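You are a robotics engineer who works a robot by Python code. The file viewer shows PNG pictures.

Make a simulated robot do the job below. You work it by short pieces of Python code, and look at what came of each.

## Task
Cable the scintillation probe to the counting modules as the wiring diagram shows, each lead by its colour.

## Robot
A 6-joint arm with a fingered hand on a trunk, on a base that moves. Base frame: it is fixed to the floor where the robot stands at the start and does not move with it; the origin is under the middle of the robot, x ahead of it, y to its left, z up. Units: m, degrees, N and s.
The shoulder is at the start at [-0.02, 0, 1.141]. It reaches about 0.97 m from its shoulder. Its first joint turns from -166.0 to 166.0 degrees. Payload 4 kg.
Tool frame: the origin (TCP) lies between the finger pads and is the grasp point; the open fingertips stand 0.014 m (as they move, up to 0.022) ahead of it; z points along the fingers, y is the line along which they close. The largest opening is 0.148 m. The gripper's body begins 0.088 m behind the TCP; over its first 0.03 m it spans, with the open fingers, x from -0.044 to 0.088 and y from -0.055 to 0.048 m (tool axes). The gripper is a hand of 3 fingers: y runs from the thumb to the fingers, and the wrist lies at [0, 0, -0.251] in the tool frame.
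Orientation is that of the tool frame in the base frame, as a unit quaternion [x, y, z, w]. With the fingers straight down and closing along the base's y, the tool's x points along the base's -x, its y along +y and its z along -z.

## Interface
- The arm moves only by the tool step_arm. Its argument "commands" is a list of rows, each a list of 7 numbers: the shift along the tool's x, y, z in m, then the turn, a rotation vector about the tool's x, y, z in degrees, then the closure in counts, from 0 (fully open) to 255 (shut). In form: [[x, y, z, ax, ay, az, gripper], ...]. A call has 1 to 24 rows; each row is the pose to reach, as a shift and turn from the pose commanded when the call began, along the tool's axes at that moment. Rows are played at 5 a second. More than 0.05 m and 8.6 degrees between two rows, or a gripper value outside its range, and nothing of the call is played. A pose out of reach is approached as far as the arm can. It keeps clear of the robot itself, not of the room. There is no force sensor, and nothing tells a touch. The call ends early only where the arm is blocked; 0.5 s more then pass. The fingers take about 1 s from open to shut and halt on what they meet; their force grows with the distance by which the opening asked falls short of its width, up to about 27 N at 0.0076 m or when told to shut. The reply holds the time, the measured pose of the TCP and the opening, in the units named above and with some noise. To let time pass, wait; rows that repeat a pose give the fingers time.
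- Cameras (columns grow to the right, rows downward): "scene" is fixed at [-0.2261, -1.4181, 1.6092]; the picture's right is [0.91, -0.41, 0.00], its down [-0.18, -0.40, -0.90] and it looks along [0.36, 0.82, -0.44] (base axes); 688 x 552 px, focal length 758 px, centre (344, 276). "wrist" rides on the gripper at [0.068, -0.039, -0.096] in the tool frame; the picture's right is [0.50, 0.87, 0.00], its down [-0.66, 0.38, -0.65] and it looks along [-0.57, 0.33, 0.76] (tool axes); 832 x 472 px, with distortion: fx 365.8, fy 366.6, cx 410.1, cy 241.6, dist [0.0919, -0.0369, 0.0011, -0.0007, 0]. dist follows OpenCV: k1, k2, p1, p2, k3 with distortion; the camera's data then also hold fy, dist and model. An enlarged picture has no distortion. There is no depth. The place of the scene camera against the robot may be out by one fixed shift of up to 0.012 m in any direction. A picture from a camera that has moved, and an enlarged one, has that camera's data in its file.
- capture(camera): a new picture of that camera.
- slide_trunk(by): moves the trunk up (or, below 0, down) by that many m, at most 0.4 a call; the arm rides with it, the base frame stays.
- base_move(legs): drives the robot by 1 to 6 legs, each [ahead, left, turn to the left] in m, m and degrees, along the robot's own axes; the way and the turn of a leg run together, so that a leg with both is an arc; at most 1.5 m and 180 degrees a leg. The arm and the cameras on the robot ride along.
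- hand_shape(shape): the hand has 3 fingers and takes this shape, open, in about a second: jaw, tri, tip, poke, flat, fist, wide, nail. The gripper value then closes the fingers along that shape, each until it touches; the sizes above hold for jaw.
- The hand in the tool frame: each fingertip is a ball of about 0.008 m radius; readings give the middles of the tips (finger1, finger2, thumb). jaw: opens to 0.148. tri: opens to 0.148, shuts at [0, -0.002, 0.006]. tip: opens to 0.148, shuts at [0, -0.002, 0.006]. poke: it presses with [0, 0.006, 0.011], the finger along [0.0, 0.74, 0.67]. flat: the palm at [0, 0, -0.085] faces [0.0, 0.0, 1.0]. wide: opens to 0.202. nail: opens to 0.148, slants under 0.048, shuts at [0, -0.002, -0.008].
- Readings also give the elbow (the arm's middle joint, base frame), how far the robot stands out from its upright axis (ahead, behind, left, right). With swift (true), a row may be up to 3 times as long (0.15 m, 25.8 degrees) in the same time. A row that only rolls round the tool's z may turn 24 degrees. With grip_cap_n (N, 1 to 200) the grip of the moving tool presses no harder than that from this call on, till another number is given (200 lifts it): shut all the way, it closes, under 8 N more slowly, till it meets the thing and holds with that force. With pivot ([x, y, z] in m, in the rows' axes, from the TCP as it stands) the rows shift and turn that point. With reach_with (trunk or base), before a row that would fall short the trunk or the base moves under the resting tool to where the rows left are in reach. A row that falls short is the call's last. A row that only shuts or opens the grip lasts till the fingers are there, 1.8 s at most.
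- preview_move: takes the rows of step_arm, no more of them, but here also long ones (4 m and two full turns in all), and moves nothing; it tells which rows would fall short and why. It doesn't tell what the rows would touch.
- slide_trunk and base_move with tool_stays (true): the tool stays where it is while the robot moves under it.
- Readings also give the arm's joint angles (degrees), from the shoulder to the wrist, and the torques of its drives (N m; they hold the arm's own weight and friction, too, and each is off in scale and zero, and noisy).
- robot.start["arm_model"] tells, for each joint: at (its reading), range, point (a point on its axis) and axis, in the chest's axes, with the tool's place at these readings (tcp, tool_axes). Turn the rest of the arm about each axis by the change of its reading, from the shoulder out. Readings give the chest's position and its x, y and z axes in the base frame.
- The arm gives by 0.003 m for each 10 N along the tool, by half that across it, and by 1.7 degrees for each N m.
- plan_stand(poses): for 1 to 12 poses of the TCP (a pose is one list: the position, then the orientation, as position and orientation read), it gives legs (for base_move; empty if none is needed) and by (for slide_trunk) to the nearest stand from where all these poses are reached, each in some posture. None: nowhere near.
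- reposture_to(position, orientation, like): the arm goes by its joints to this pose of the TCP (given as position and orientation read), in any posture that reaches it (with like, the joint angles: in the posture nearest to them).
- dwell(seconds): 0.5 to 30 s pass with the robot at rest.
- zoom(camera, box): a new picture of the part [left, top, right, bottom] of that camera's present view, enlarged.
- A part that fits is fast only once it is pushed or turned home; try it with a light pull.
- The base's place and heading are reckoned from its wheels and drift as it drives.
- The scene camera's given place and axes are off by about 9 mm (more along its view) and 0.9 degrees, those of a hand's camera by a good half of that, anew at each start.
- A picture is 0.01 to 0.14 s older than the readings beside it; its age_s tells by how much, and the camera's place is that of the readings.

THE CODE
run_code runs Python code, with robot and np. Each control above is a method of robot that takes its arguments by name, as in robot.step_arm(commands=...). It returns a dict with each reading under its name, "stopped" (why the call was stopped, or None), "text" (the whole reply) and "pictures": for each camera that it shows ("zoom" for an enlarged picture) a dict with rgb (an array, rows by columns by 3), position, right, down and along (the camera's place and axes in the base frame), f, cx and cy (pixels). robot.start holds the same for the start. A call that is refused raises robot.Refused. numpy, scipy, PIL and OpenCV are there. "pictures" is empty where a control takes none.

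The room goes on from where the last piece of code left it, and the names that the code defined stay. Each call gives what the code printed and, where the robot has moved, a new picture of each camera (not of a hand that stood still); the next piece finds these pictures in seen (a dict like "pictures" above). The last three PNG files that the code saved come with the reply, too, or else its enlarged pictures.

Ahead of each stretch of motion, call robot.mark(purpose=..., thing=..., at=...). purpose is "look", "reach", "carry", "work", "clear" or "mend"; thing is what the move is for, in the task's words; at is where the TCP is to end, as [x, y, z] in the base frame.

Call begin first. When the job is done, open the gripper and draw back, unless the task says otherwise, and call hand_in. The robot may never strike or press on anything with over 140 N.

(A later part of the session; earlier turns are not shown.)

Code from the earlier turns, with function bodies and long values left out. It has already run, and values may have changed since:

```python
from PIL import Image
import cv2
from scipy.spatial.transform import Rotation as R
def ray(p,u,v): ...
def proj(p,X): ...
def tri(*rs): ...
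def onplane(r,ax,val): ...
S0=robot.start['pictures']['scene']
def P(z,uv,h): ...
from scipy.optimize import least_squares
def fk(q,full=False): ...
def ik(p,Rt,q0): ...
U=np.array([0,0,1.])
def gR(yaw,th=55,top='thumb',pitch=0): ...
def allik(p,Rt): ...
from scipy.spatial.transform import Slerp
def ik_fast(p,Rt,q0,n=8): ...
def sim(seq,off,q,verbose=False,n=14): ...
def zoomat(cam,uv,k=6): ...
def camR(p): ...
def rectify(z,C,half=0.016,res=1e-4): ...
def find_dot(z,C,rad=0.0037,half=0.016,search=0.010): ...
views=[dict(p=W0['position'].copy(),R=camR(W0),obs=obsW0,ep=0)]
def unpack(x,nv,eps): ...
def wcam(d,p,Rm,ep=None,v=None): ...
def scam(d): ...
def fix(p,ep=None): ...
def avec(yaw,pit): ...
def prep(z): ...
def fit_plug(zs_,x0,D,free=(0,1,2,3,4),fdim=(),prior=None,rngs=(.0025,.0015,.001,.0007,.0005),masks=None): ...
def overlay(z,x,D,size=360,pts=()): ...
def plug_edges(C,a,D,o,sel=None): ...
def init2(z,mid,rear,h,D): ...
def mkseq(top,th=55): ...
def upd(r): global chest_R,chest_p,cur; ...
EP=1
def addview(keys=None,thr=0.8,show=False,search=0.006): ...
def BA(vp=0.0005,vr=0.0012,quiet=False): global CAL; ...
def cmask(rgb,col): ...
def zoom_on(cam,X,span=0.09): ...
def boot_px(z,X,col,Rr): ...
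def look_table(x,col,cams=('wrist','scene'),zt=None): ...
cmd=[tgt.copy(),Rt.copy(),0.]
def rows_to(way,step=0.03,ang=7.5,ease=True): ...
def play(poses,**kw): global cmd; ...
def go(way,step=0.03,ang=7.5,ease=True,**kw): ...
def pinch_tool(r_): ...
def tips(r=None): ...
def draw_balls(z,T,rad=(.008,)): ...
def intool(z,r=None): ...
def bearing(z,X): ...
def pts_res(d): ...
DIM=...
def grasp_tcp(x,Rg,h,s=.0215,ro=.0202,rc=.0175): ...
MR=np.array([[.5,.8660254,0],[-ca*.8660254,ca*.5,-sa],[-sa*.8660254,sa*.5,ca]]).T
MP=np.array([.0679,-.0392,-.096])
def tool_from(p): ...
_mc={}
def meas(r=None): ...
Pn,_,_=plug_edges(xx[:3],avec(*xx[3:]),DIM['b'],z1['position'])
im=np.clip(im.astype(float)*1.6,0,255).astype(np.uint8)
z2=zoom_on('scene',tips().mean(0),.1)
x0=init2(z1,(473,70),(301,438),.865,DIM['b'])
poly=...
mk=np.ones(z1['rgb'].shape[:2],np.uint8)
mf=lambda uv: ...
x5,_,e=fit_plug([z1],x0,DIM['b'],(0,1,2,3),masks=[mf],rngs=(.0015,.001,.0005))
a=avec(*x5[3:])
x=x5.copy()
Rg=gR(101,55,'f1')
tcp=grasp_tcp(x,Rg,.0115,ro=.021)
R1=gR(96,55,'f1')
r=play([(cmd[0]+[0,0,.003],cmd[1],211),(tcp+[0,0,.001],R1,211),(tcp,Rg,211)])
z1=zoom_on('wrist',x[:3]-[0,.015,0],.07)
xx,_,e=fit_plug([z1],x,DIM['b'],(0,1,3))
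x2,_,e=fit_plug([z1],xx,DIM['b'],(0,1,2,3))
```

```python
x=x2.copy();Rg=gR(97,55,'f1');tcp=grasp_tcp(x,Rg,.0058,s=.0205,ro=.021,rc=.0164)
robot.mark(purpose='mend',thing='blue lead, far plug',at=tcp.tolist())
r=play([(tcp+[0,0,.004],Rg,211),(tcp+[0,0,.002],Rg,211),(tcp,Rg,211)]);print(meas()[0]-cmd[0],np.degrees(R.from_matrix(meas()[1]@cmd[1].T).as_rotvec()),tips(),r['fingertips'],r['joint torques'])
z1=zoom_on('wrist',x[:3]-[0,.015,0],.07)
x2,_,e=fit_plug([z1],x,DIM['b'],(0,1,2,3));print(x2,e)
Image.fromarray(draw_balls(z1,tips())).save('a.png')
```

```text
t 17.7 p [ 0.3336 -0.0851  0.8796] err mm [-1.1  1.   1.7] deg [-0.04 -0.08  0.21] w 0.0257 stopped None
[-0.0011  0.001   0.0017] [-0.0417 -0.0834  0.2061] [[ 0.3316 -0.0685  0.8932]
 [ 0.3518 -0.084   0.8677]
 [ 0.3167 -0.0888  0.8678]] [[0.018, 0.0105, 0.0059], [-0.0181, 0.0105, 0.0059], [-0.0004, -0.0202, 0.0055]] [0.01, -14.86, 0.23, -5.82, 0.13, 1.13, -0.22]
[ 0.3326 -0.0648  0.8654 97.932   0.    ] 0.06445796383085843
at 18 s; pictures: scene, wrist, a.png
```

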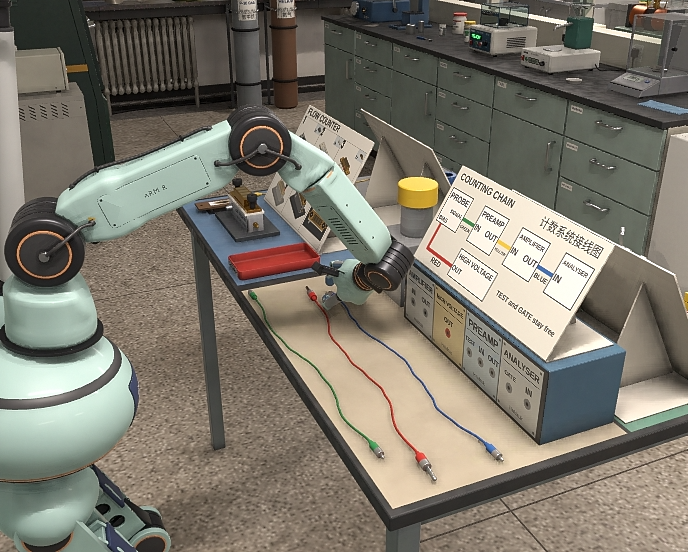

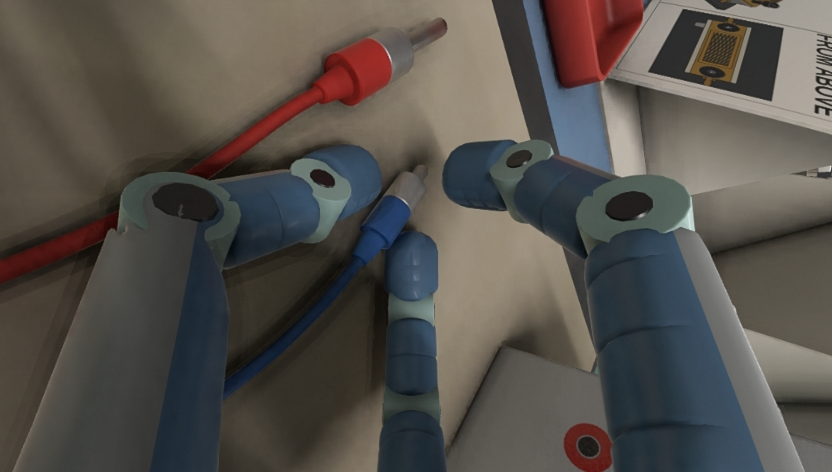

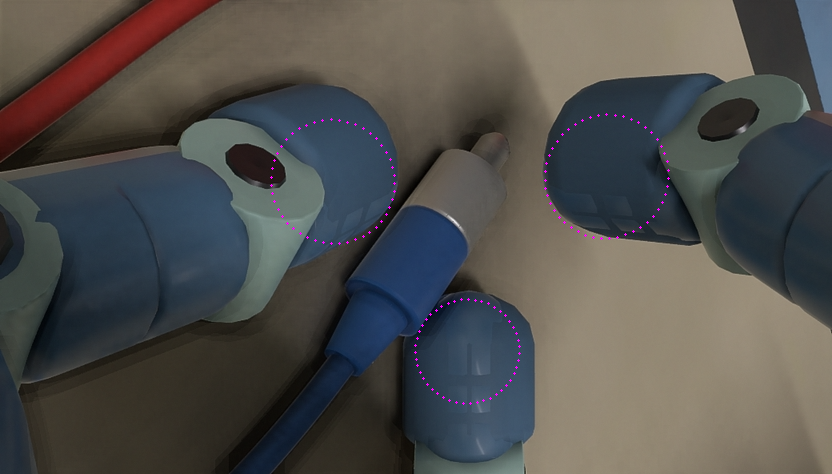

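```python
def status():
    p,M=meas();print('dev mm',np.round((p-cmd[0])*1e3,1),'deg',np.round(np.degrees(R.from_matrix(M@cmd[1].T).as_rotvec()),2),'w',cur['grip_width'],'tq',cur['joint torques'])
    f=np.array(cur['fingertips']);print(' r',np.round(np.hypot(f[:,0],f[:,1])*1e3,1),'z',f[:,2]*1e3,'world',np.round(tips(),4).tolist())
p=cmd[0].copy()
r=play([(p+[.0005,0,-.0005],Rg,222),(p+[.0005,0,-.001],Rg,232)],grip_cap_n=6);status()
z1=zoom_on('wrist',x[:3]-[0,.015,0],.06)
x2,_,e=fit_plug([z1],x2,DIM['b'],(0,1,2,3));print(x2,e)
Image.fromarray(draw_balls(z1,tips())).save('a.png');Image.fromarray(overlay(z1,x2,DIM['b'],500)).save('t.png')
```

```text
t 19.0 p [ 0.3358 -0.0854  0.8778] err mm [0.5 0.7 0.9] deg [-0.06 -0.1   0.13] w 0.0183 stopped None
dev mm [0.5 0.7 0.9] deg [-0.06 -0.1   0.13] w 0.0183 tq [0.36, -16.7, 0.02, -5.51, 0.23, -0.63, -0.1]
 r [14.  13.9 14. ] z [3.7 3.9 4.8] world [[0.3342, -0.0745, 0.8871], [0.3479, -0.0846, 0.8701], [0.3236, -0.0869, 0.8695]]
[ 0.3332 -0.0638  0.8644 98.4462  0.    ] 0.01635524816020248
at 19 s; pictures: scene, wrist, a.png, t.png
```

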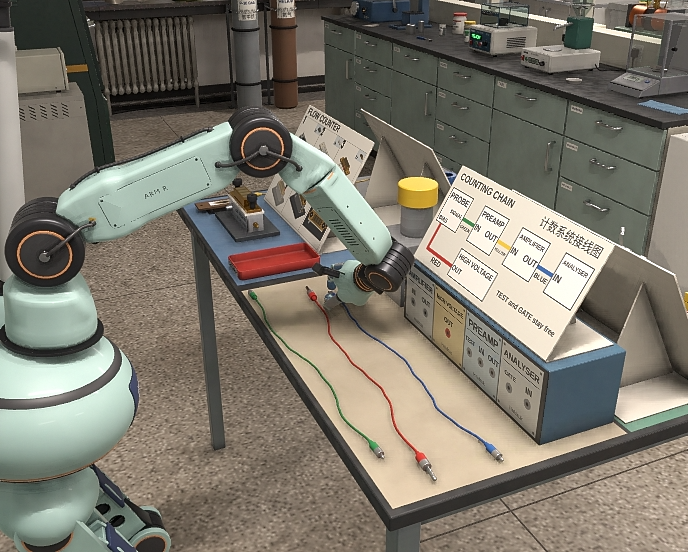

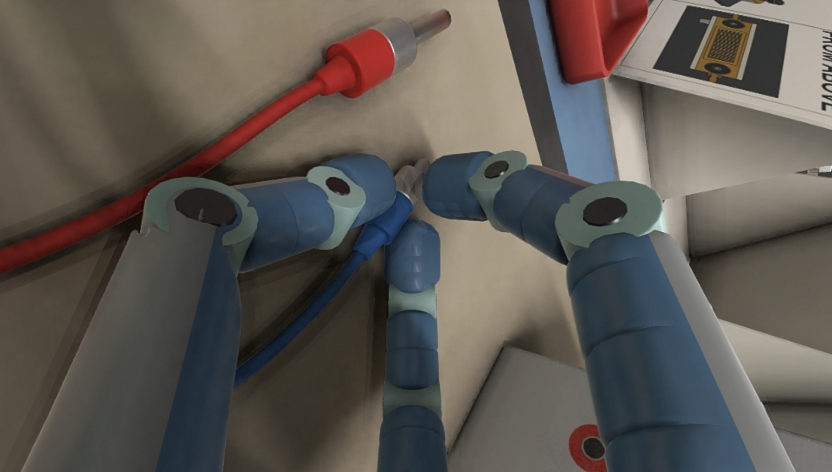

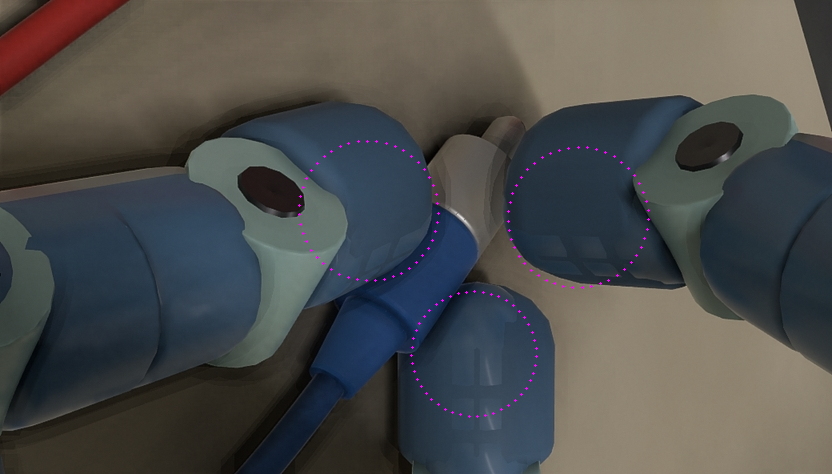

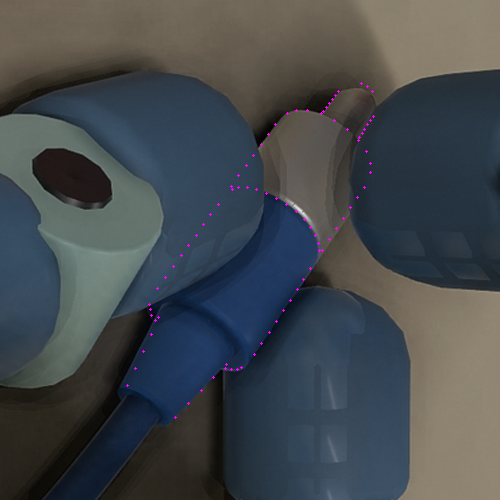

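```python
p=cmd[0].copy()
r=play([(p+[0,0,-.002],Rg,232),(p+[0,0,-.0035],Rg,232)]);status()
z1=zoom_on('wrist',x[:3]-[0,.015,0],.06)
x2,_,e=fit_plug([z1],x2,DIM['b'],(0,1,2,3,4));print(x2,e)
def rel(x):
    a=avec(*x[3:])
    for t in tips():d=t-x[:3];w=d-a*(d@a);print('  s %.1f dist %.1f up %.1f'%(d@a*1e3,np.linalg.norm(w)*1e3,w[2]*1e3))
rel(x2)
Image.fromarray(overlay(z1,x2,DIM['b'],500)).save('t.png')
```

```text
t 19.9 p [ 0.3344 -0.0857  0.876 ] err mm [-0.9  0.5  2.7] deg [ 0.01 -0.1   0.28] w 0.0158 stopped None
dev mm [-0.9  0.5  2.7] deg [ 0.01 -0.1   0.28] w 0.0158 tq [1.56, -14.26, 0.09, -5.16, -0.21, 1.48, -0.14]
 r [ 8.6 13.2 12.8] z [3.3 4.6 3.9] world [[0.3332, -0.0781, 0.8812], [0.3464, -0.0832, 0.8694], [0.3234, -0.0875, 0.8687]]
[ 0.3311 -0.0656  0.8659 97.6575 -1.8635] 0.010404749005354486
  s -13.1 dist 14.9 up 14.9
  s -19.6 dist 13.1 up 2.8
  s -20.7 dist 10.8 up 2.1
at 20 s; pictures: scene, wrist, t.png
```

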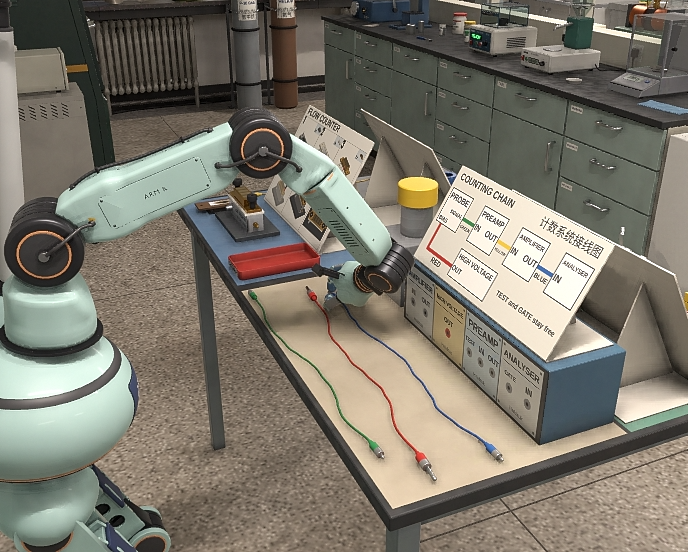

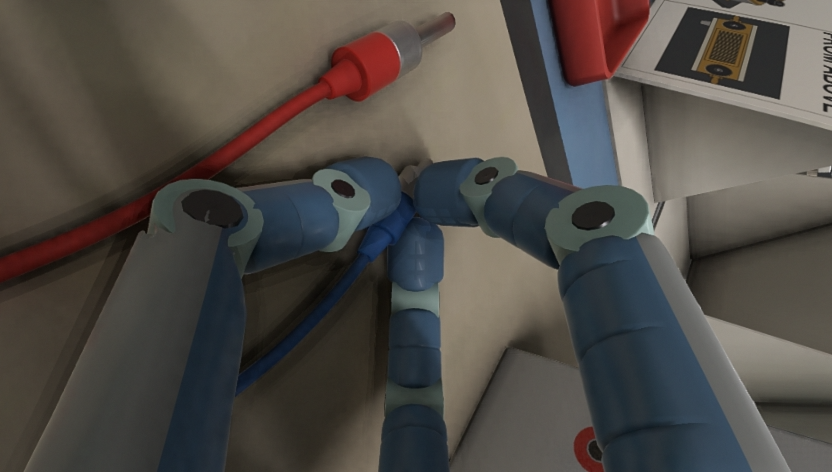

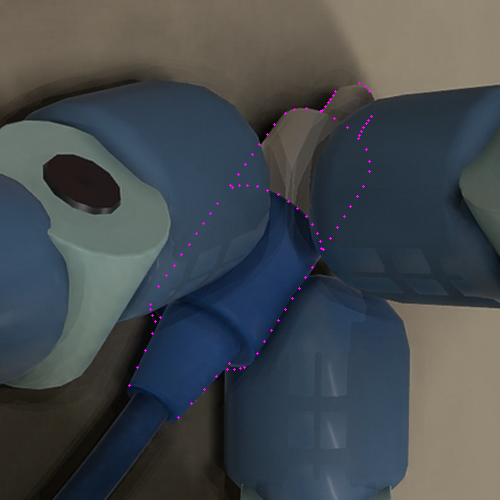

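```python
def toT(x):
    p,M=meas();return np.r_[M.T@(x[:3]-p),M.T@avec(*x[3:])]
def fromT(h,pose=None):
    p,M=pose or meas();a=M@h[3:];return np.r_[p+M@h[:3],np.degrees(np.arctan2(a[1],a[0])),np.degrees(np.arcsin(a[2]))]
h=toT(x2);p=cmd[0].copy()
robot.mark(purpose='carry',thing='blue lead, far plug',at=(p+[0,0,.025]).tolist())
r=play([(p+[-.001,-.001,.006],Rg,232),(p+[-.002,-.003,.014],Rg,232),(p+[-.004,-.006,.025],Rg,232)]);status()
x=fromT(h);z1=zoom_on('wrist',x[:3]-[0,.015,0],.07)
x2,_,e=fit_plug([z1],x,DIM['b']);print(x,x2,e);rel(x2)
Image.fromarray(overlay(z1,x2,DIM['b'],500)).save('t.png')
```

```text
t 21.0 p [ 0.3312 -0.0912  0.8977] err mm [-0.1  1.  -0.6] deg [-0.05 -0.13  0.19] w 0.015 stopped None
dev mm [-0.1  1.  -0.6] deg [-0.05 -0.13  0.19] w 0.015 tq [0.49, -16.7, 0.03, -6.1, 0.25, -0.91, 0.01]
 r [11.2 12.2 14.5] z [4.1 5.5 5. ] world [[0.3294, -0.0815, 0.9045], [0.3418, -0.0887, 0.8898], [0.3186, -0.0927, 0.8891]]
[ 0.328  -0.0711  0.8875 97.5609 -1.9286] [ 0.3282 -0.0697  0.8835 96.2564 -2.6583] 0.03635102097585705
  s -12.8 dist 20.4 up 20.4
  s -20.6 dist 12.6 up 5.3
  s -22.0 dist 12.8 up 4.5
at 21 s; pictures: scene, wrist, t.png
```

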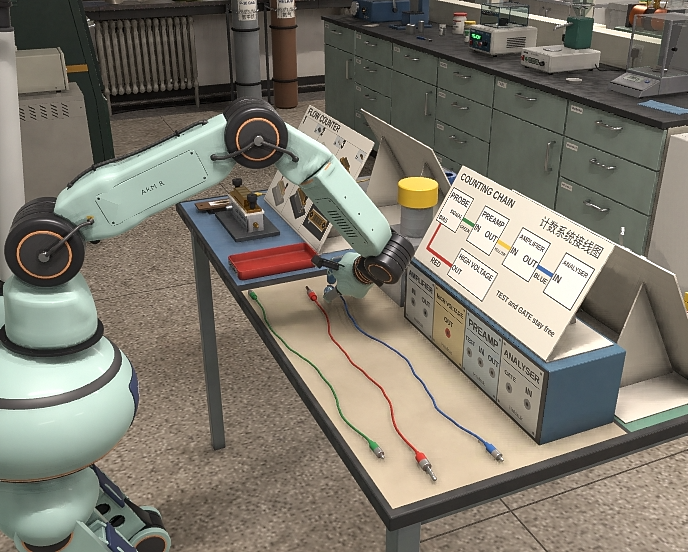

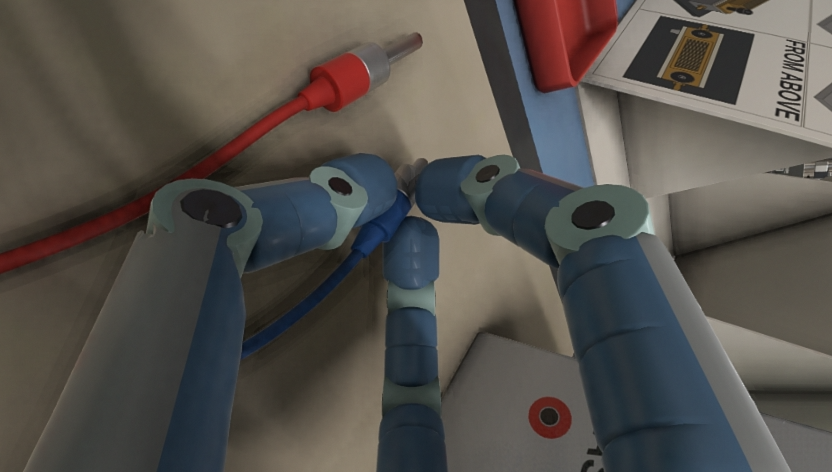

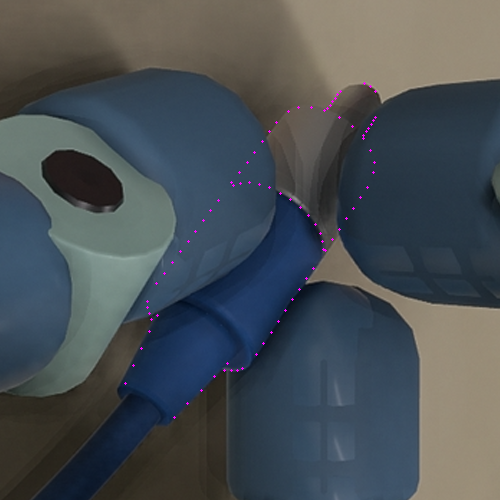

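```python
AX=np.array([1.,0,0])
def align(u,v):
    c=np.cross(u,v);return R.from_rotvec(c/(np.linalg.norm(c)+1e-12)*np.arctan2(np.linalg.norm(c),u@v)).as_matrix()
def ins_pose(h,S,gap,D,M0=None):
    M0=gR(0,55,'f1') if M0 is None else M0
    M=align(M0@h[3:],AX)@M0;C=S-AX*(gap+D['Lp']);return C-M@h[:3],M
h=toT(x2);print(h);S=CAL['F']['amp_out'];D=DIM['b']
tp,M=ins_pose(h,S,.012,D);print(tp)
robot.mark(purpose='carry',thing='blue lead, far plug, to AMPLIFIER OUT',at=tp.tolist())
r=go([((.335,-.19,.935),gR(55,55,'f1'),232),((.36,-.29,.935),gR(8,55,'f1'),232),(tp,M,232)],step=.022,ang=6.5);status()
x=fromT(h);z1=zoom_on('wrist',x[:3]-[.005,0,0],.08);z2=zoom_on('scene',x[:3],.1)
x2,_,e=fit_plug([z1],x,D);print(x,x2,e);rel(x2)
Image.fromarray(np.hstack([overlay(z1,x2,D,500,[S]),overlay(z2,x2,D,500,[S])])).save('t.png')
```

```text
[0.0009 0.0001 0.0259 0.456  0.2819 0.8442]
[ 0.3886 -0.3044  0.9268]
t 24.9 p [ 0.3869 -0.3043  0.9275] err mm [-1.7  0.1  0.7] deg [-0.04 -0.12  0.03] w 0.0141 stopped None
dev mm [-1.7  0.1  0.7] deg [-0.04 -0.12  0.03] w 0.0141 tq [0.6, -13.83, 0.15, -4.42, 0.02, -1.12, -0.12]
 r [10.3 12.2 14.5] z [4.2 5.5 5. ] world [[0.396, -0.3047, 0.9339], [0.3887, -0.315, 0.9196], [0.3872, -0.2916, 0.9189]]
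[ 0.4092 -0.3036  0.9143  0.0258  0.1182] [ 0.4052 -0.3007  0.9169 -3.3068 -6.9103] 0.017675363116920403
  s -11.0 dist 16.4 up 15.6
  s -15.9 dist 15.2 up 0.8
  s -18.6 dist 8.1 up -0.3
at 25 s; pictures: scene, wrist, t.png
```

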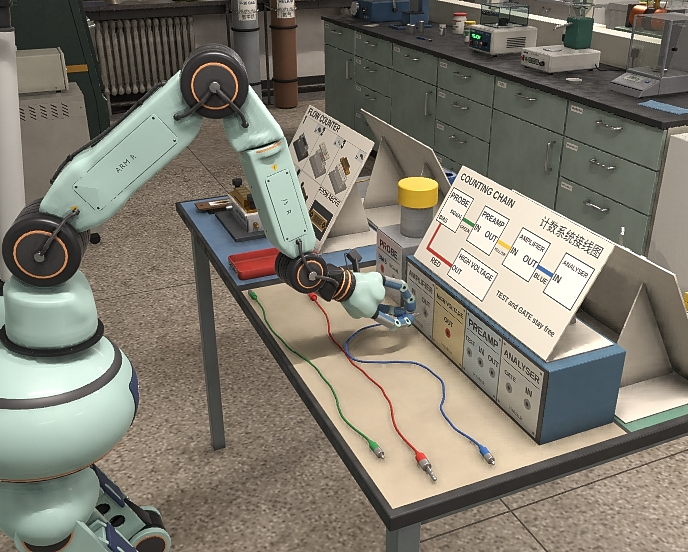

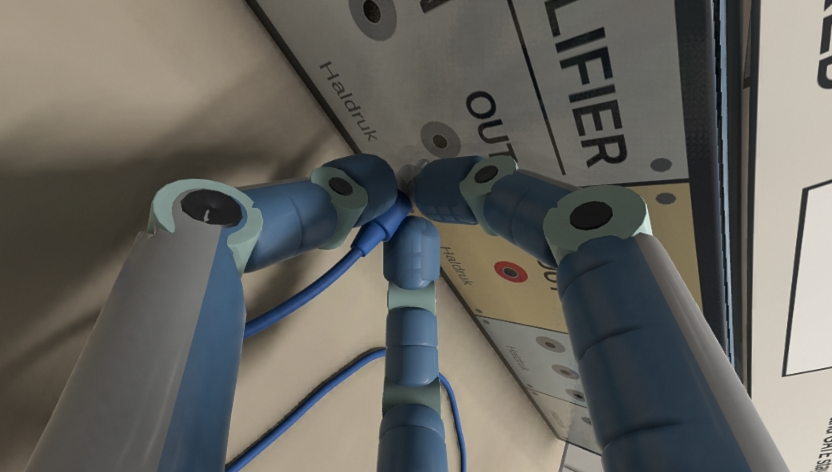

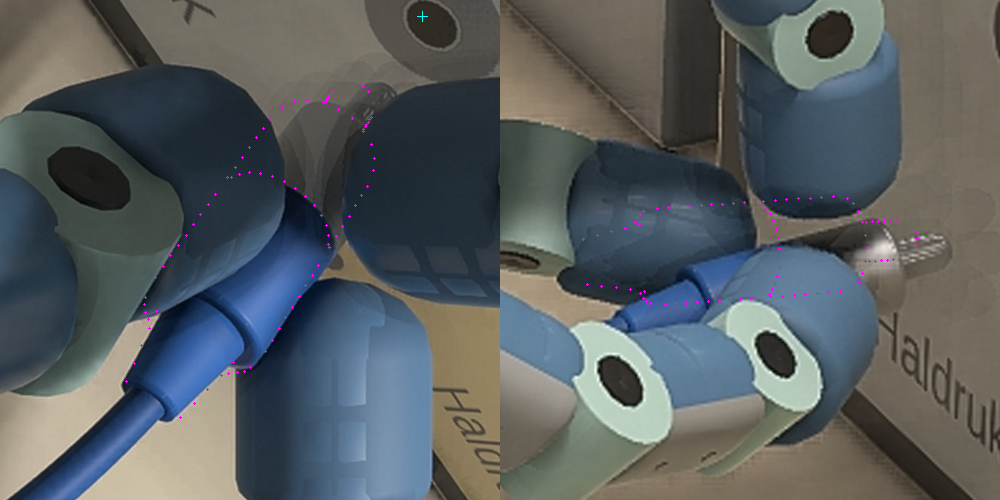

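```python
addview(show=True,search=0.004);BA()
def finger_caps():
    p,M=meas();out=[]
    for t in np.array(cur['fingertips']):
        rr=np.hypot(*t[:2]);e=np.r_[t[:2]/rr,0];ph=np.radians(np.interp(rr,[.008,.02,.08],[50,38,-10]))
        k1=t+.0215*(e*np.sin(ph)-U*np.cos(ph));k2=e*(.044+.35*min(rr,.03))+U*-.038;b=e*.03+U*-.09
        t2=t+.002*(e*np.sin(ph)-U*np.cos(ph))+.001*(e*np.cos(ph)+U*np.sin(ph))
        out+=[(t2,k1,.0102),(k1,k2,.0115),(k2,b,.012)]
    return [(p+M@a,p+M@b,rr) for a,b,rr in out]
def occl_mask(z,C):
    H,W=z['rgb'].shape[:2];m=np.zeros((H,W),np.uint8);o=z['position'];dC=(C-o)@z['along']
    for a,b,rr in finger_caps():
        for s in np.linspace(0,1,12):
            c=a+(b-a)*s;d=(c-o)@z['along']
            if d<.02 or np.linalg.norm(c-o)>np.linalg.norm(C-o)+.001:continue
            u=proj(z,c)[0]
            if np.abs(u).max()<1e4:cv2.circle(m,(int(u[0]),int(u[1])),int(rr*z['f']/d),1,-1)
    return m
def mfun(m): return lambda uv:(m[np.clip(uv[:,1].astype(int),0,m.shape[0]-1),np.clip(uv[:,0].astype(int),0,m.shape[1]-1)]==0)&(uv[:,0]>2)&(uv[:,1]>2)&(uv[:,0]<m.shape[1]-3)&(uv[:,1]<m.shape[0]-3)
def bright(z,g=0.7):
    q=dict(z);q['rgb']=(255*(z['rgb']/255.)**g).astype(np.uint8);return q
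def inhand(x,D,S=None,cams=('wrist','scene'),free=(0,1,2,3,4),rngs=(.002,.0012,.0008,.0005),pw=1.):
    B=x[:3]-avec(*x[3:])*.019;zz=[zoom_on(c,x[:3]-avec(*x[3:])*(.010-D['Lp']/3),.07+D['Lp']) for c in cams];ms=[occl_mask(z,B) for z in zz]
    T=tips();lat=(T[1]-T[2])/np.linalg.norm(T[1]-T[2]);mid=(T[1]+T[2])/2
    def prior(xx):
        a=avec(*xx[3:]);d=mid-xx[:3];return np.r_[pw*((d-a*(d@a))@lat)/.0007,(xx[:3]-x[:3])/.004,(xx[3:]-x[3:])/8]
    x2,_,e=fit_plug(zz,x,D,free,masks=[mfun(m) for m in ms],prior=prior,rngs=rngs);print('plug',x2,round(e,3));rel(x2)
    ims=[]
    for z,m in zip(zz,ms):
        q=bright(z);q['rgb']=np.ascontiguousarray(q['rgb']);cv2.drawContours(q['rgb'],cv2.findContours(m,cv2.RETR_LIST,cv2.CHAIN_APPROX_NONE)[0],-1,(255,255,0),1)
        ims.append(overlay(q,x2,D,560,[] if S is None else [S]))
    Image.fromarray(np.hstack(ims)).save('t.png');return x2,zz
S=CAL['F']['amp_out'];x2,zz=inhand(fromT(h),D,S)
```

```text
view ['amp_out', 'hv', 'test', 'pre_in', 'pre_out', 's_amp_tr', 's_hv_br', 's_pre_bl', 's_pre_br', 's_an_bl']
scene rms mm 0.03
 view 18 rms 0.03 dp [ 0. -0.  0.] dr [ 0.04  0.02 -0.  ]
 view 16 rms 0.03 dp [ 0.2  0.3 -0.1] dr [-0.01  0.    0.04]
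 view 5 rms 0.02 dp [-0.4 -0.3  0.3] dr [-0.05 -0.   -0.01]
 view 1 rms 0.01 dp [-0.   0.   0.3] dr [ 0.01 -0.01 -0.  ]
 view 10 rms 0.06 dp [ 0.2 -0.  -0.7] dr [ 0.05 -0.02 -0.  ]
scene [-9.2019 -8.5239 15.8756] [0.2495 0.0406 0.0817] wrist [-1.2883  3.6317  4.267 ] [-0.0224  0.4324  0.0949] ep {0: array([ 0.0009, -0.0014, -0.0033])} psi 0.1951761537313165
sd wrist [0.8344 0.5642 1.0525] [0.0595 0.0549 0.0704] sd x,z [0.6645 1.2435]
{'bias': [0.4445, -0.09, 0.9145], 'signal': [0.4448, -0.1439, 0.9145], 'amp_in': [0.4316, -0.2545, 0.9146], 'amp_out': [0.4314, -0.3044, 0.9146], 'hv': [0.4311, -0.3894, 0.9146], 'test': [0.4309, -0.4634, 0.9146], 'pre_in': [0.4307, -0.4993, 0.9146], 'pre_out': [0.4306, -0.5354, 0.9146], 'gate': [0.4304, -0.5844, 0.9146], 'an_in': [0.4303, -0.6343, 0.9146]} [0.8735 0.9854]
plug [ 0.4091 -0.304   0.915  -0.842   2.068 ] 0.004
  s -12.4 dist 19.3 up 19.3
  s -20.1 dist 12.5 up 5.3
  s -21.9 dist 12.9 up 4.6
at 25 s; pictures: v.png, t.png
```

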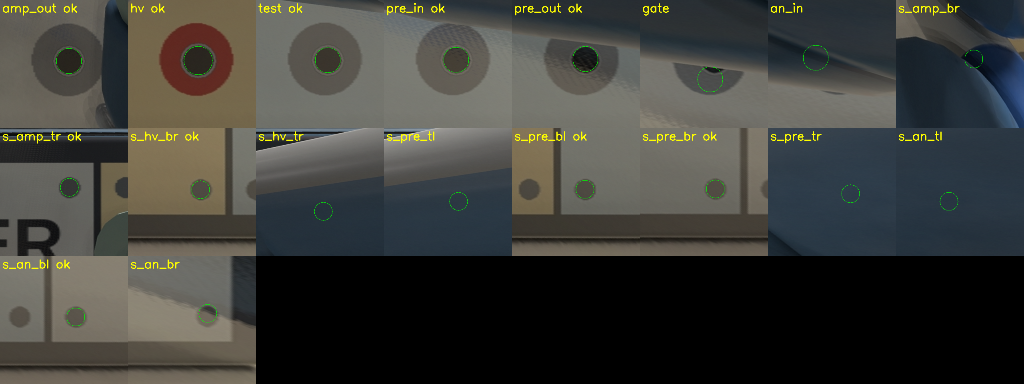

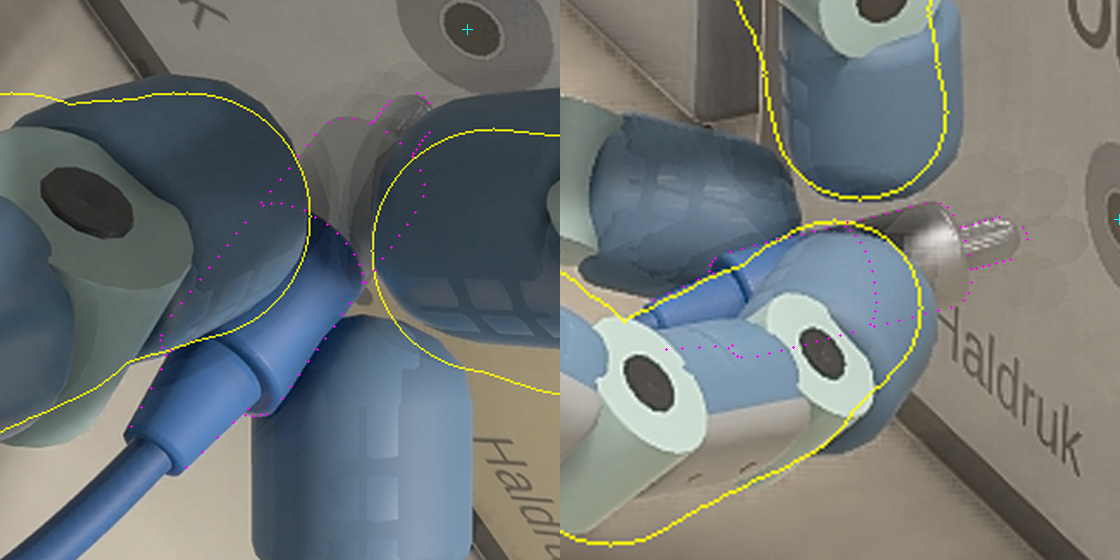

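```python
DIM['b']['Lp']=.009;D=DIM['b']
def to_gap(h,S,gap,D,n=3,g=None,rot=True):
    p,M=meas();M2=(align(M@h[3:],AX) if rot else np.eye(3))@M;p2=S-AX*(gap+D['Lp'])-M2@h[:3]
    Mc=M2@M.T@cmd[1];pc=cmd[0]+p2-p;g=cmd[2] if g is None else g
    sl=Slerp([0,1],R.from_matrix([cmd[1],Mc]));out=[]
    for i in range(1,n+1):
        u=i/n;v=min(1,u*2);pp=cmd[0]+(pc-cmd[0])*np.array([u,v,v]);out.append((pp,sl(v).as_matrix(),g))
    return out
def tipoff(x,S,D):
    t=x[:3]+avec(*x[3:])*D['Lp'];print('tip - socket mm',np.round((t-S)*1e3,2),'yaw,pitch',np.round(x[3:],1));return t-S
h=toT(x2)
robot.mark(purpose='work',thing='blue plug into AMPLIFIER OUT',at=(S-AX*0-M@h[:3]).tolist())
r=play(to_gap(h,S,.002,D));status();tipoff(fromT(h),S,D)
x2,zz=inhand(fromT(h),D,S);tipoff(x2,S,D)
```

```text
t 25.9 p [ 0.3998 -0.3048  0.9258] err mm [-0.6  0.3 -1.3] deg [-0.09 -0.23 -0.06] w 0.0141 stopped None
dev mm [-0.6  0.3 -1.3] deg [-0.09 -0.23 -0.06] w 0.0141 tq [0.91, -14.08, -0.11, -5.22, 0.03, -0.92, -0.01]
 r [10.3 12.2 14.5] z [4.2 5.5 5. ] world [[0.409, -0.305, 0.9319], [0.4014, -0.3155, 0.9179], [0.3996, -0.2921, 0.9171]]
tip - socket mm [-0.92  0.16 -1.97] yaw,pitch [-0.1  0.1]
plug [ 0.4208 -0.3044  0.912  -2.5155 -3.9024] 0.0
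  s -13.1 dist 19.1 up 19.0
  s -19.3 dist 12.7 up 4.6
  s -22.0 dist 12.0 up 3.7
tip - socket mm [-1.61 -0.46 -3.19] yaw,pitch [-2.5 -3.9]
at 26 s; pictures: scene, wrist, t.png
```

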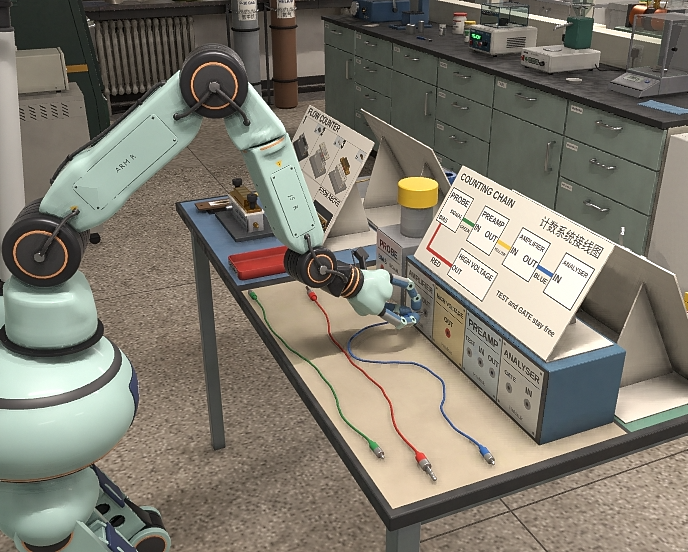

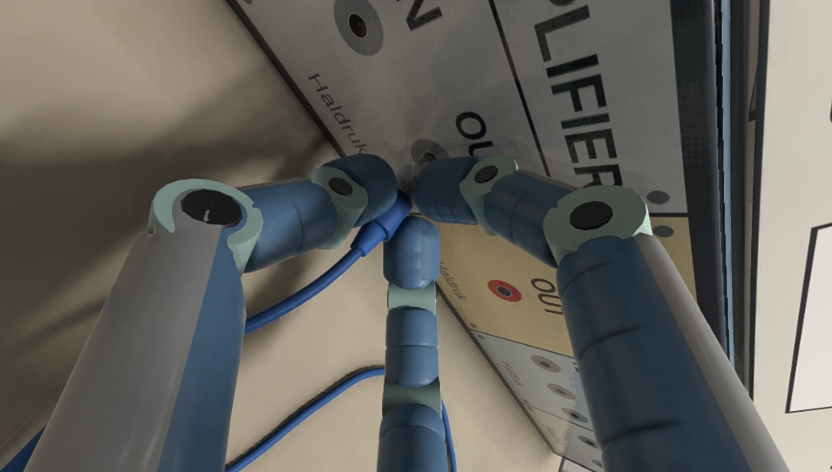

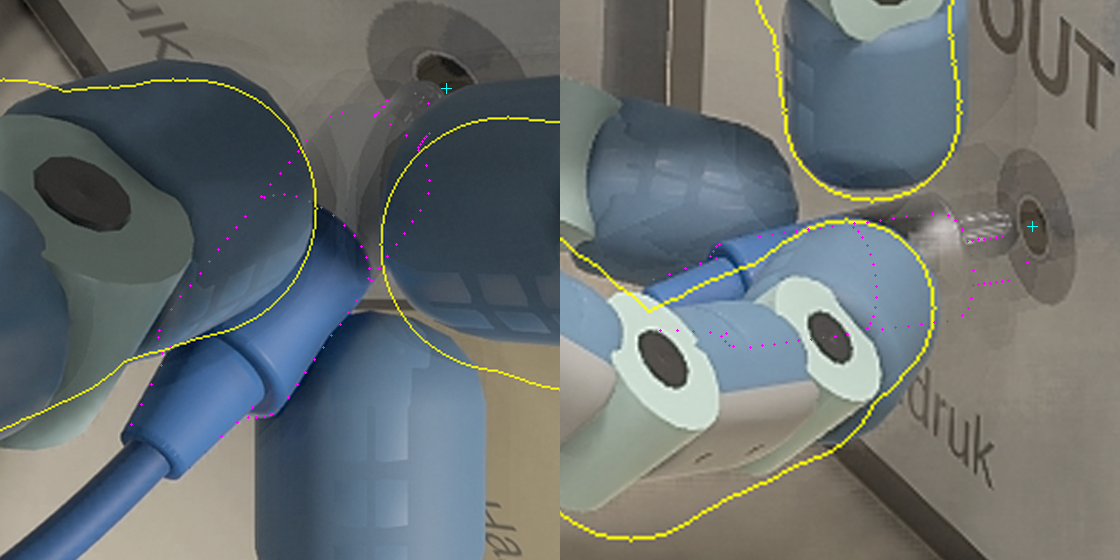

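```python
_corr={};MEANDEV=np.array([-.0008,.0003,-.0003])
def fix(p,ep=None):
    q=dict(p);q.pop('_lab',None)
    if np.linalg.norm(p['position']-S0['position'])<0.05:pp,Rm=scam(CAL)
    else:
        pp,Rm=wcam(CAL,np.array(p['position']),camR(p),ep);c=_corr.get(cur['clock'])
        if c is not None and ep==EP:pp=pp+c[:3];Rm=R.from_rotvec(c[3:]).as_matrix()@Rm
    q.update(position=pp,right=Rm[:,0],down=Rm[:,1],along=Rm[:,2]);return q
def meas(r=None):
    k=cur['clock']
    if k not in _mc:_mc[k]=tool_from(robot.capture(camera='wrist')['pictures']['wrist'])
    p,M=_mc[k];c=_corr.get(k)
    if c is None:return p,M
    Q=R.from_rotvec(c[3:]).as_matrix();cp=p+M@MP
    return cp+c[:3]+Q@(p-cp),Q@M
def refine(free_air=True,panel=True,keep=True):
    k=cur['clock'];_corr.pop(k,None);p,M=meas()
    c0=np.r_[(cmd[0]+MEANDEV-p)*(.6 if free_air else 0),0,0,0];_corr[k]=c0
    if not panel:return
    n=len(views);addview(search=.0035)
    if len(views)==n:return
    v=views[-1]
    if not keep:views.pop()
    pp,Rm=wcam(CAL,v['p'],v['R'],EP);X=np.array([CAL['F'][a] for a in v['obs']]);ob=np.array(list(v['obs'].values()));dep=np.linalg.norm(X-pp,axis=1)[:,None]
    def res(c):
        Y=(X-pp-c[:3])@(R.from_rotvec(c[3:]).as_matrix()@Rm);return np.r_[((Y[:,:2]/Y[:,2:]-ob)*dep).ravel()/.0001,(c[:3]-c0[:3])/.0008,c[3:]/.001]
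    s=least_squares(res,c0,loss='soft_l1',f_scale=2,x_scale='jac');_corr[k]=s.x
    print('corr mm',np.round(s.x[:3]*1e3,2),'deg',np.round(np.degrees(s.x[3:]),2),'rms',round(np.sqrt(np.mean(s.fun[:-6]**2))*.1,3),'dev',np.round((meas()[0]-cmd[0])*1e3,1))
refine();tipoff(fromT(h),S,D)
x2,zz=inhand(fromT(h),D,S);o=tipoff(x2,S,D)
```

```text
view ['amp_in', 'hv', 'test', 'pre_in', 'pre_out', 'gate', 's_amp_tr', 's_hv_br', 's_pre_bl', 's_pre_br', 's_an_bl']
corr mm [-1.04  0.21  0.77] deg [-0.09  0.01  0.04] rms 0.141 dev [-1.6  0.5 -0.5]
tip - socket mm [-1.93  0.28 -1.12] yaw,pitch [-0.   0.1]
plug [ 0.42   -0.3034  0.9143  0.134   0.5198] 0.003
  s -11.8 dist 18.6 up 18.5
  s -19.6 dist 12.7 up 4.6
  s -21.3 dist 12.2 up 3.9
tip - socket mm [-2.42  0.94 -0.15] yaw,pitch [0.1 0.5]
at 26 s; pictures: t.png
```

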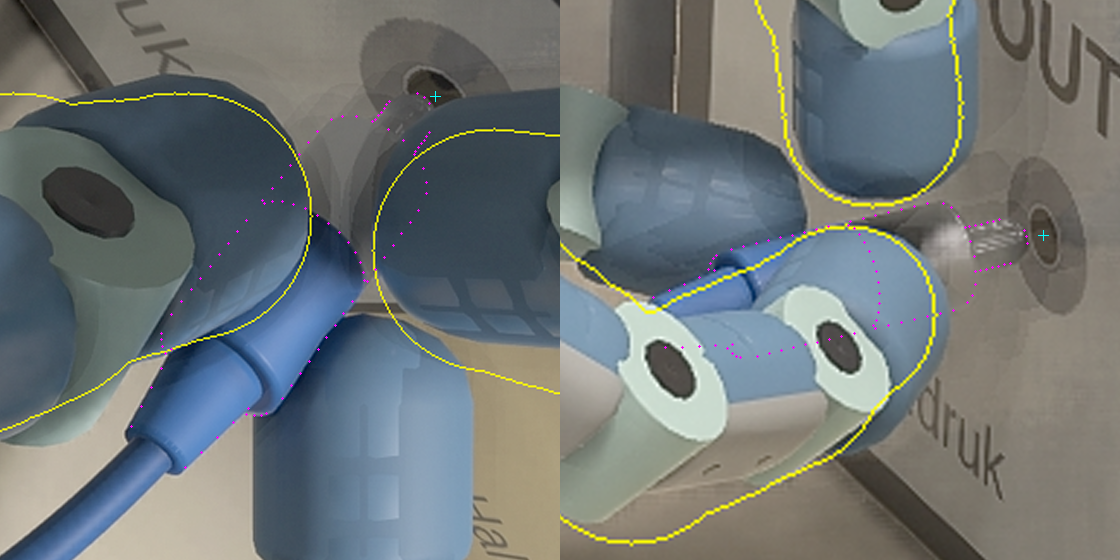

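```python
h=toT(x2);p,M,g=cmd;p=p+[0,-.0006,0]
r=play([(p+AX*d,M,g) for d in(.002,.006,.010,.0135)]);refine(False,keep=False);status();tipoff(fromT(h),S,D)
x2,zz=inhand(fromT(h),D,S);o=tipoff(x2,S,D)
```

```text
t 27.2 p [ 0.413  -0.3045  0.9275] err mm [-0.9  1.2  0.4] deg [-0.19 -0.17 -0.09] w 0.0136 stopped None
view ['amp_in', 'hv', 'test', 'pre_in', 's_amp_bl', 's_amp_br', 's_hv_br', 's_pre_bl', 's_pre_br', 's_an_bl']
corr mm [-1.18 -0.45 -0.29] deg [ 0.03 -0.04  0.08] rms 0.07 dev [-2.   0.8  0.1]
dev mm [-2.   0.8  0.1] deg [-0.16 -0.21 -0.01] w 0.0136 tq [0.59, -14.52, 0.35, -5.65, 0.06, -1.22, -0.11]
 r [12.9 15.3 15.2] z [5.2 5.4 6.6] world [[0.4234, -0.3038, 0.9349], [0.4125, -0.3181, 0.9178], [0.4124, -0.292, 0.9168]]
tip - socket mm [10.73  0.73  0.45] yaw,pitch [0.1 0.5]
plug [ 0.4338 -0.3039  0.9158 -1.388   5.8298] 0.0
  s -8.3 dist 20.0 up 19.9
  s -20.7 dist 15.3 up 4.1
  s -21.4 dist 11.8 up 3.1
tip - socket mm [11.33  0.21  2.2 ] yaw,pitch [-1.4  5.8]
at 27 s; pictures: scene, wrist, t.png
```

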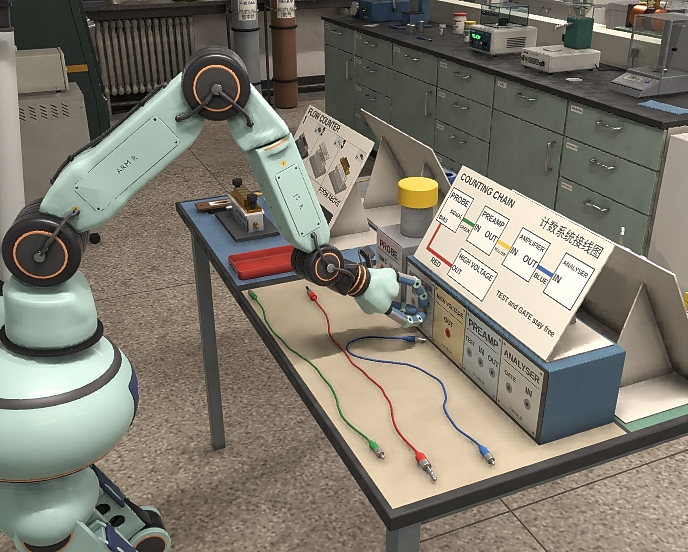

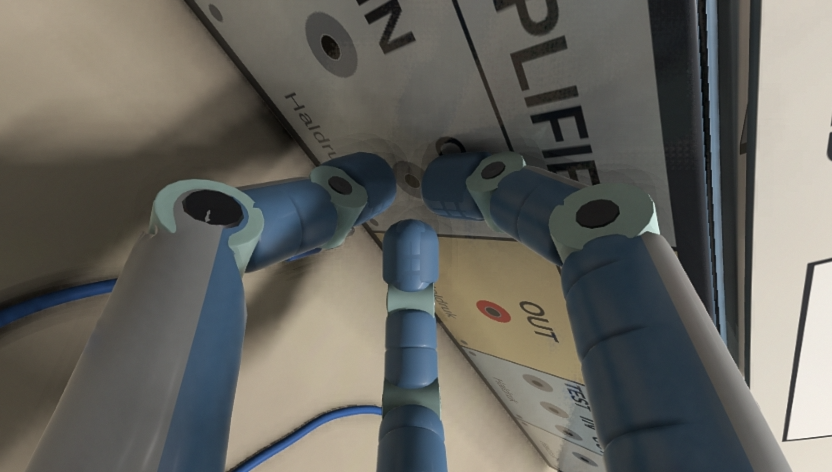

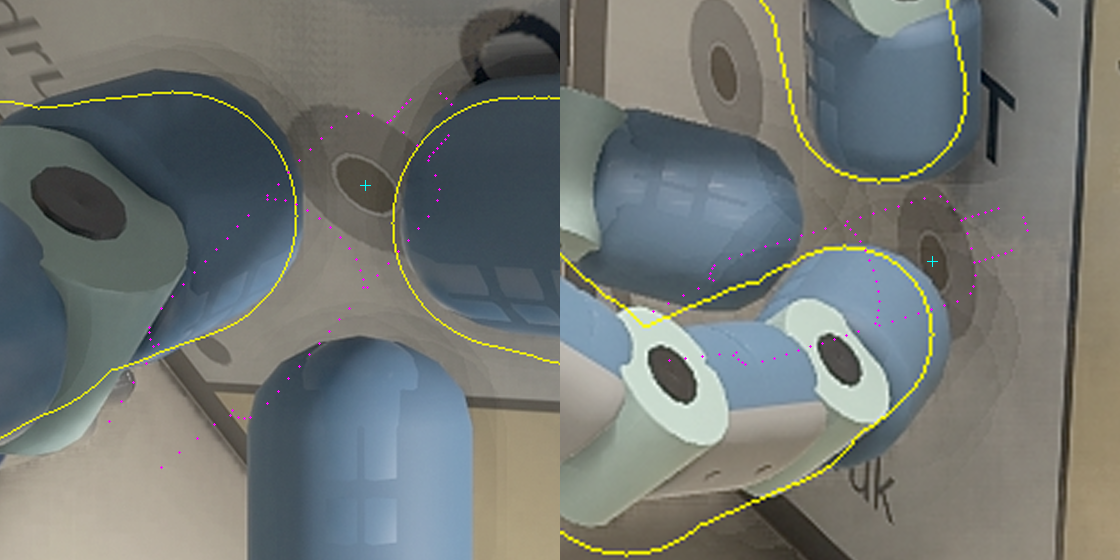

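```python
print(cur['text'])
z2=fix(zoomat('scene',(412,335)),EP);Image.fromarray(z2['rgb']).save('a.png')
X=onplane(ray(fix(S0),411,338),2,.8655);print(X)
x=look_table(np.r_[X+[.015,0,0],-15,0],'blue',cams=('scene',),zt=.8595)
```

```text
clock: 27.2
position: [0.4138, -0.3055, 0.9283]
orientation: [0.85, 0.242, 0.453, 0.115]
grip_width: 0.0136
shape: jaw
fingertips: [[0.0115, 0.0058, 0.0052], [-0.0133, 0.0076, 0.0054], [-0.0006, -0.0152, 0.0066]]
joint angles: [14.0, 37.8, 0.0, 116.4, -23.1, -37.9, 70.7]
joint torques: [0.59, -14.52, 0.35, -5.65, 0.06, -1.22, -0.11]
elbow: [0.061, -0.2663, 1.3811]
joints allow a turn about the tool's z of: [100.0, -240.0]
trunk travel left (down, up): [-0.289, 0.028]
robot x, y, heading: [-0.1962, -0.2011, -0.5]
stands out: [0.634, 0.267, 0.35, 0.26]
chest position: [-0.2481, -0.2022, 1.1446]
chest axes: [[0.9933, -0.0043, -0.1154], [0.0044, 1.0, 0.0], [0.1154, -0.0005, 0.9933]]
[ 0.4016 -0.3054  0.8655]
Traceback (most recent call last):
  File "code41", line 5, in <module>
    x=look_table(np.r_[X+[.015,0,0],-15,0],'blue',cams=('scene',),zt=.8595)
  File "code20", line 21, in look_table
    else:B2=onplane(ray(zz[0],*px[0]),2,zt+D['R'])
                    ~~~^^^^^^^^^^^^^^
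TypeError: Value after * must be an iterable, not NoneType
at 27 s; pictures: a.png
```

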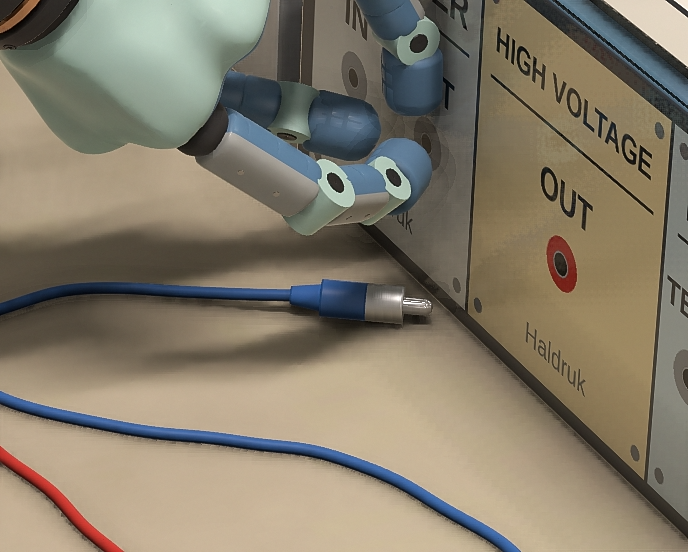

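```python
ZT=.8597
x=init2(z2,(432,307),(291,294),ZT+.006,D);x,_,e=fit_plug([z2],x,D,(0,1,3));print(x,e);Image.fromarray(overlay(z2,x,D,400)).save('t.png')
def hand_pts(p,M,r_=.016):
    out={}
    for nm,az in(('f1',30),('f2',150),('th',-90)):
        e=np.array([np.cos(np.radians(az)),np.sin(np.radians(az)),0]);t=np.array([-e[1],e[0],0])
        out[nm+'tip']=[(e*r_+U*.006,.009)]
        out[nm+'k1']=[(e*(r_+.015)-U*.010+s*t*.006,.009) for s in(1,-1)]
        out[nm+'k2']=[(e*(.044+.35*r_)-U*.038+s*t*.006,.010) for s in(1,-1)]
    out['cam']=[(MP+MR@np.array([a,b,c]),.004) for a in(-.012,.012) for b in(-.010,.010) for c in(-.022,-.004)]
    out['palm']=[(-U*.11,.045)];out['wrist']=[(-U*.251,.058)]
    return {k:[(p+M@a,rr) for a,rr in v] for k,v in out.items()}
def clear(p,M,r_=.016):
    H=hand_pts(p,M,r_);o={}
    for k,v in H.items():
        ds=[]
        for c,rr in v:
            for lo,hi in(((.430,-.668,0),(.62,-.22,.998)),((.444,-.178,0),(.56,-.055,1.0))):
                ds.append(np.linalg.norm(np.maximum(0,np.maximum(np.array(lo)-c,c-np.array(hi))))-rr)
            if -.68<c[1]<-.2 and c[2]>1:ds.append((.44+(c[2]-1)*.5-c[0])*.89-rr)
        o[k]=round(min(ds)*1e3)
    return {k:v for k,v in o.items() if v<25}
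for th in(47,50):
  for yw in(x[3],x[3]+8):
    Rg=gR(yw,th,'f1');print(th,yw,clear(grasp_tcp(x,Rg,.007,ro=.021,rc=.0145),Rg,.021))
```

```text
[  0.4168  -0.3201   0.8657 -34.0729   0.    ] 0.06338163011119928
47 -34.07292799586649 {'f1tip': 6, 'f1k1': 4, 'f1k2': 11, 'thtip': 14, 'thk1': 16, 'cam': 11}
47 -26.072927995866493 {'f1tip': 5, 'f1k1': 3, 'f1k2': 11, 'thtip': 16, 'thk1': 21, 'cam': 23}
50 -34.07292799586649 {'f1tip': 7, 'f1k1': 6, 'f1k2': 14, 'thtip': 14, 'thk1': 16, 'cam': 17}
50 -26.072927995866493 {'f1tip': 6, 'f1k1': 5, 'f1k2': 15, 'thtip': 16, 'thk1': 21}
at 27 s; pictures: t.png
```

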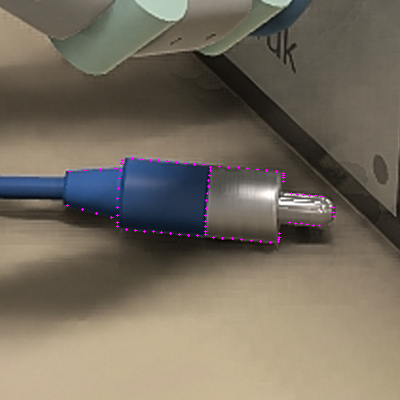

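```python
Rg=gR(-32.5,47,'f1');tcp=grasp_tcp(x,Rg,.0115,s=.0205,ro=.019,rc=.0145)-MEANDEV
robot.mark(purpose='mend',thing='blue lead, far plug',at=tcp.tolist())
r=go([((.392,-.305,.915),gR(-14,52,'f1'),217),(tcp+[-.002,0,.014],Rg,217),(tcp,Rg,217)],step=.010,ang=6);refine(keep=False);status()
z1=zoom_on('wrist',x[:3]-avec(*x[3:])*.012,.07);z2=zoom_on('scene',x[:3]-avec(*x[3:])*.025+[0,0,.01],.1)
x2,_,e=fit_plug([z1,z2],x,D,(0,1,2,3),masks=[mfun(occl_mask(z,x[:3])) for z in(z1,z2)]);print(x2,e);rel(x2)
Image.fromarray(overlay(z1,x2,D,500)).save('t.png');Image.fromarray(draw_balls(bright(z2),tips())).save('a.png')
```

```text
t 29.5 p [ 0.401  -0.3064  0.8842] err mm [-0.1  2.9  1.7] deg [ 0.09 -0.28  0.08] w 0.0224 stopped None
view ['amp_out']
dev mm [-0.5  1.3  0.5] deg [ 0.09 -0.28  0.08] w 0.0224 tq [3.07, -12.38, -0.04, -2.2, 0.15, 0.1, -0.13]
 r [18.7 19.2 16.4] z [5.8 5.6 5.1] world [[0.4153, -0.3164, 0.8928], [0.3894, -0.3198, 0.8715], [0.4063, -0.2949, 0.8734]]
[  0.4155  -0.3211   0.8678 -38.8144   0.    ] 0.0
  s -3.1 dist 25.3 up 25.1
  s -21.1 dist 15.8 up 3.7
  s -23.5 dist 15.7 up 5.6
at 29 s; pictures: scene, wrist, t.png, a.png
```

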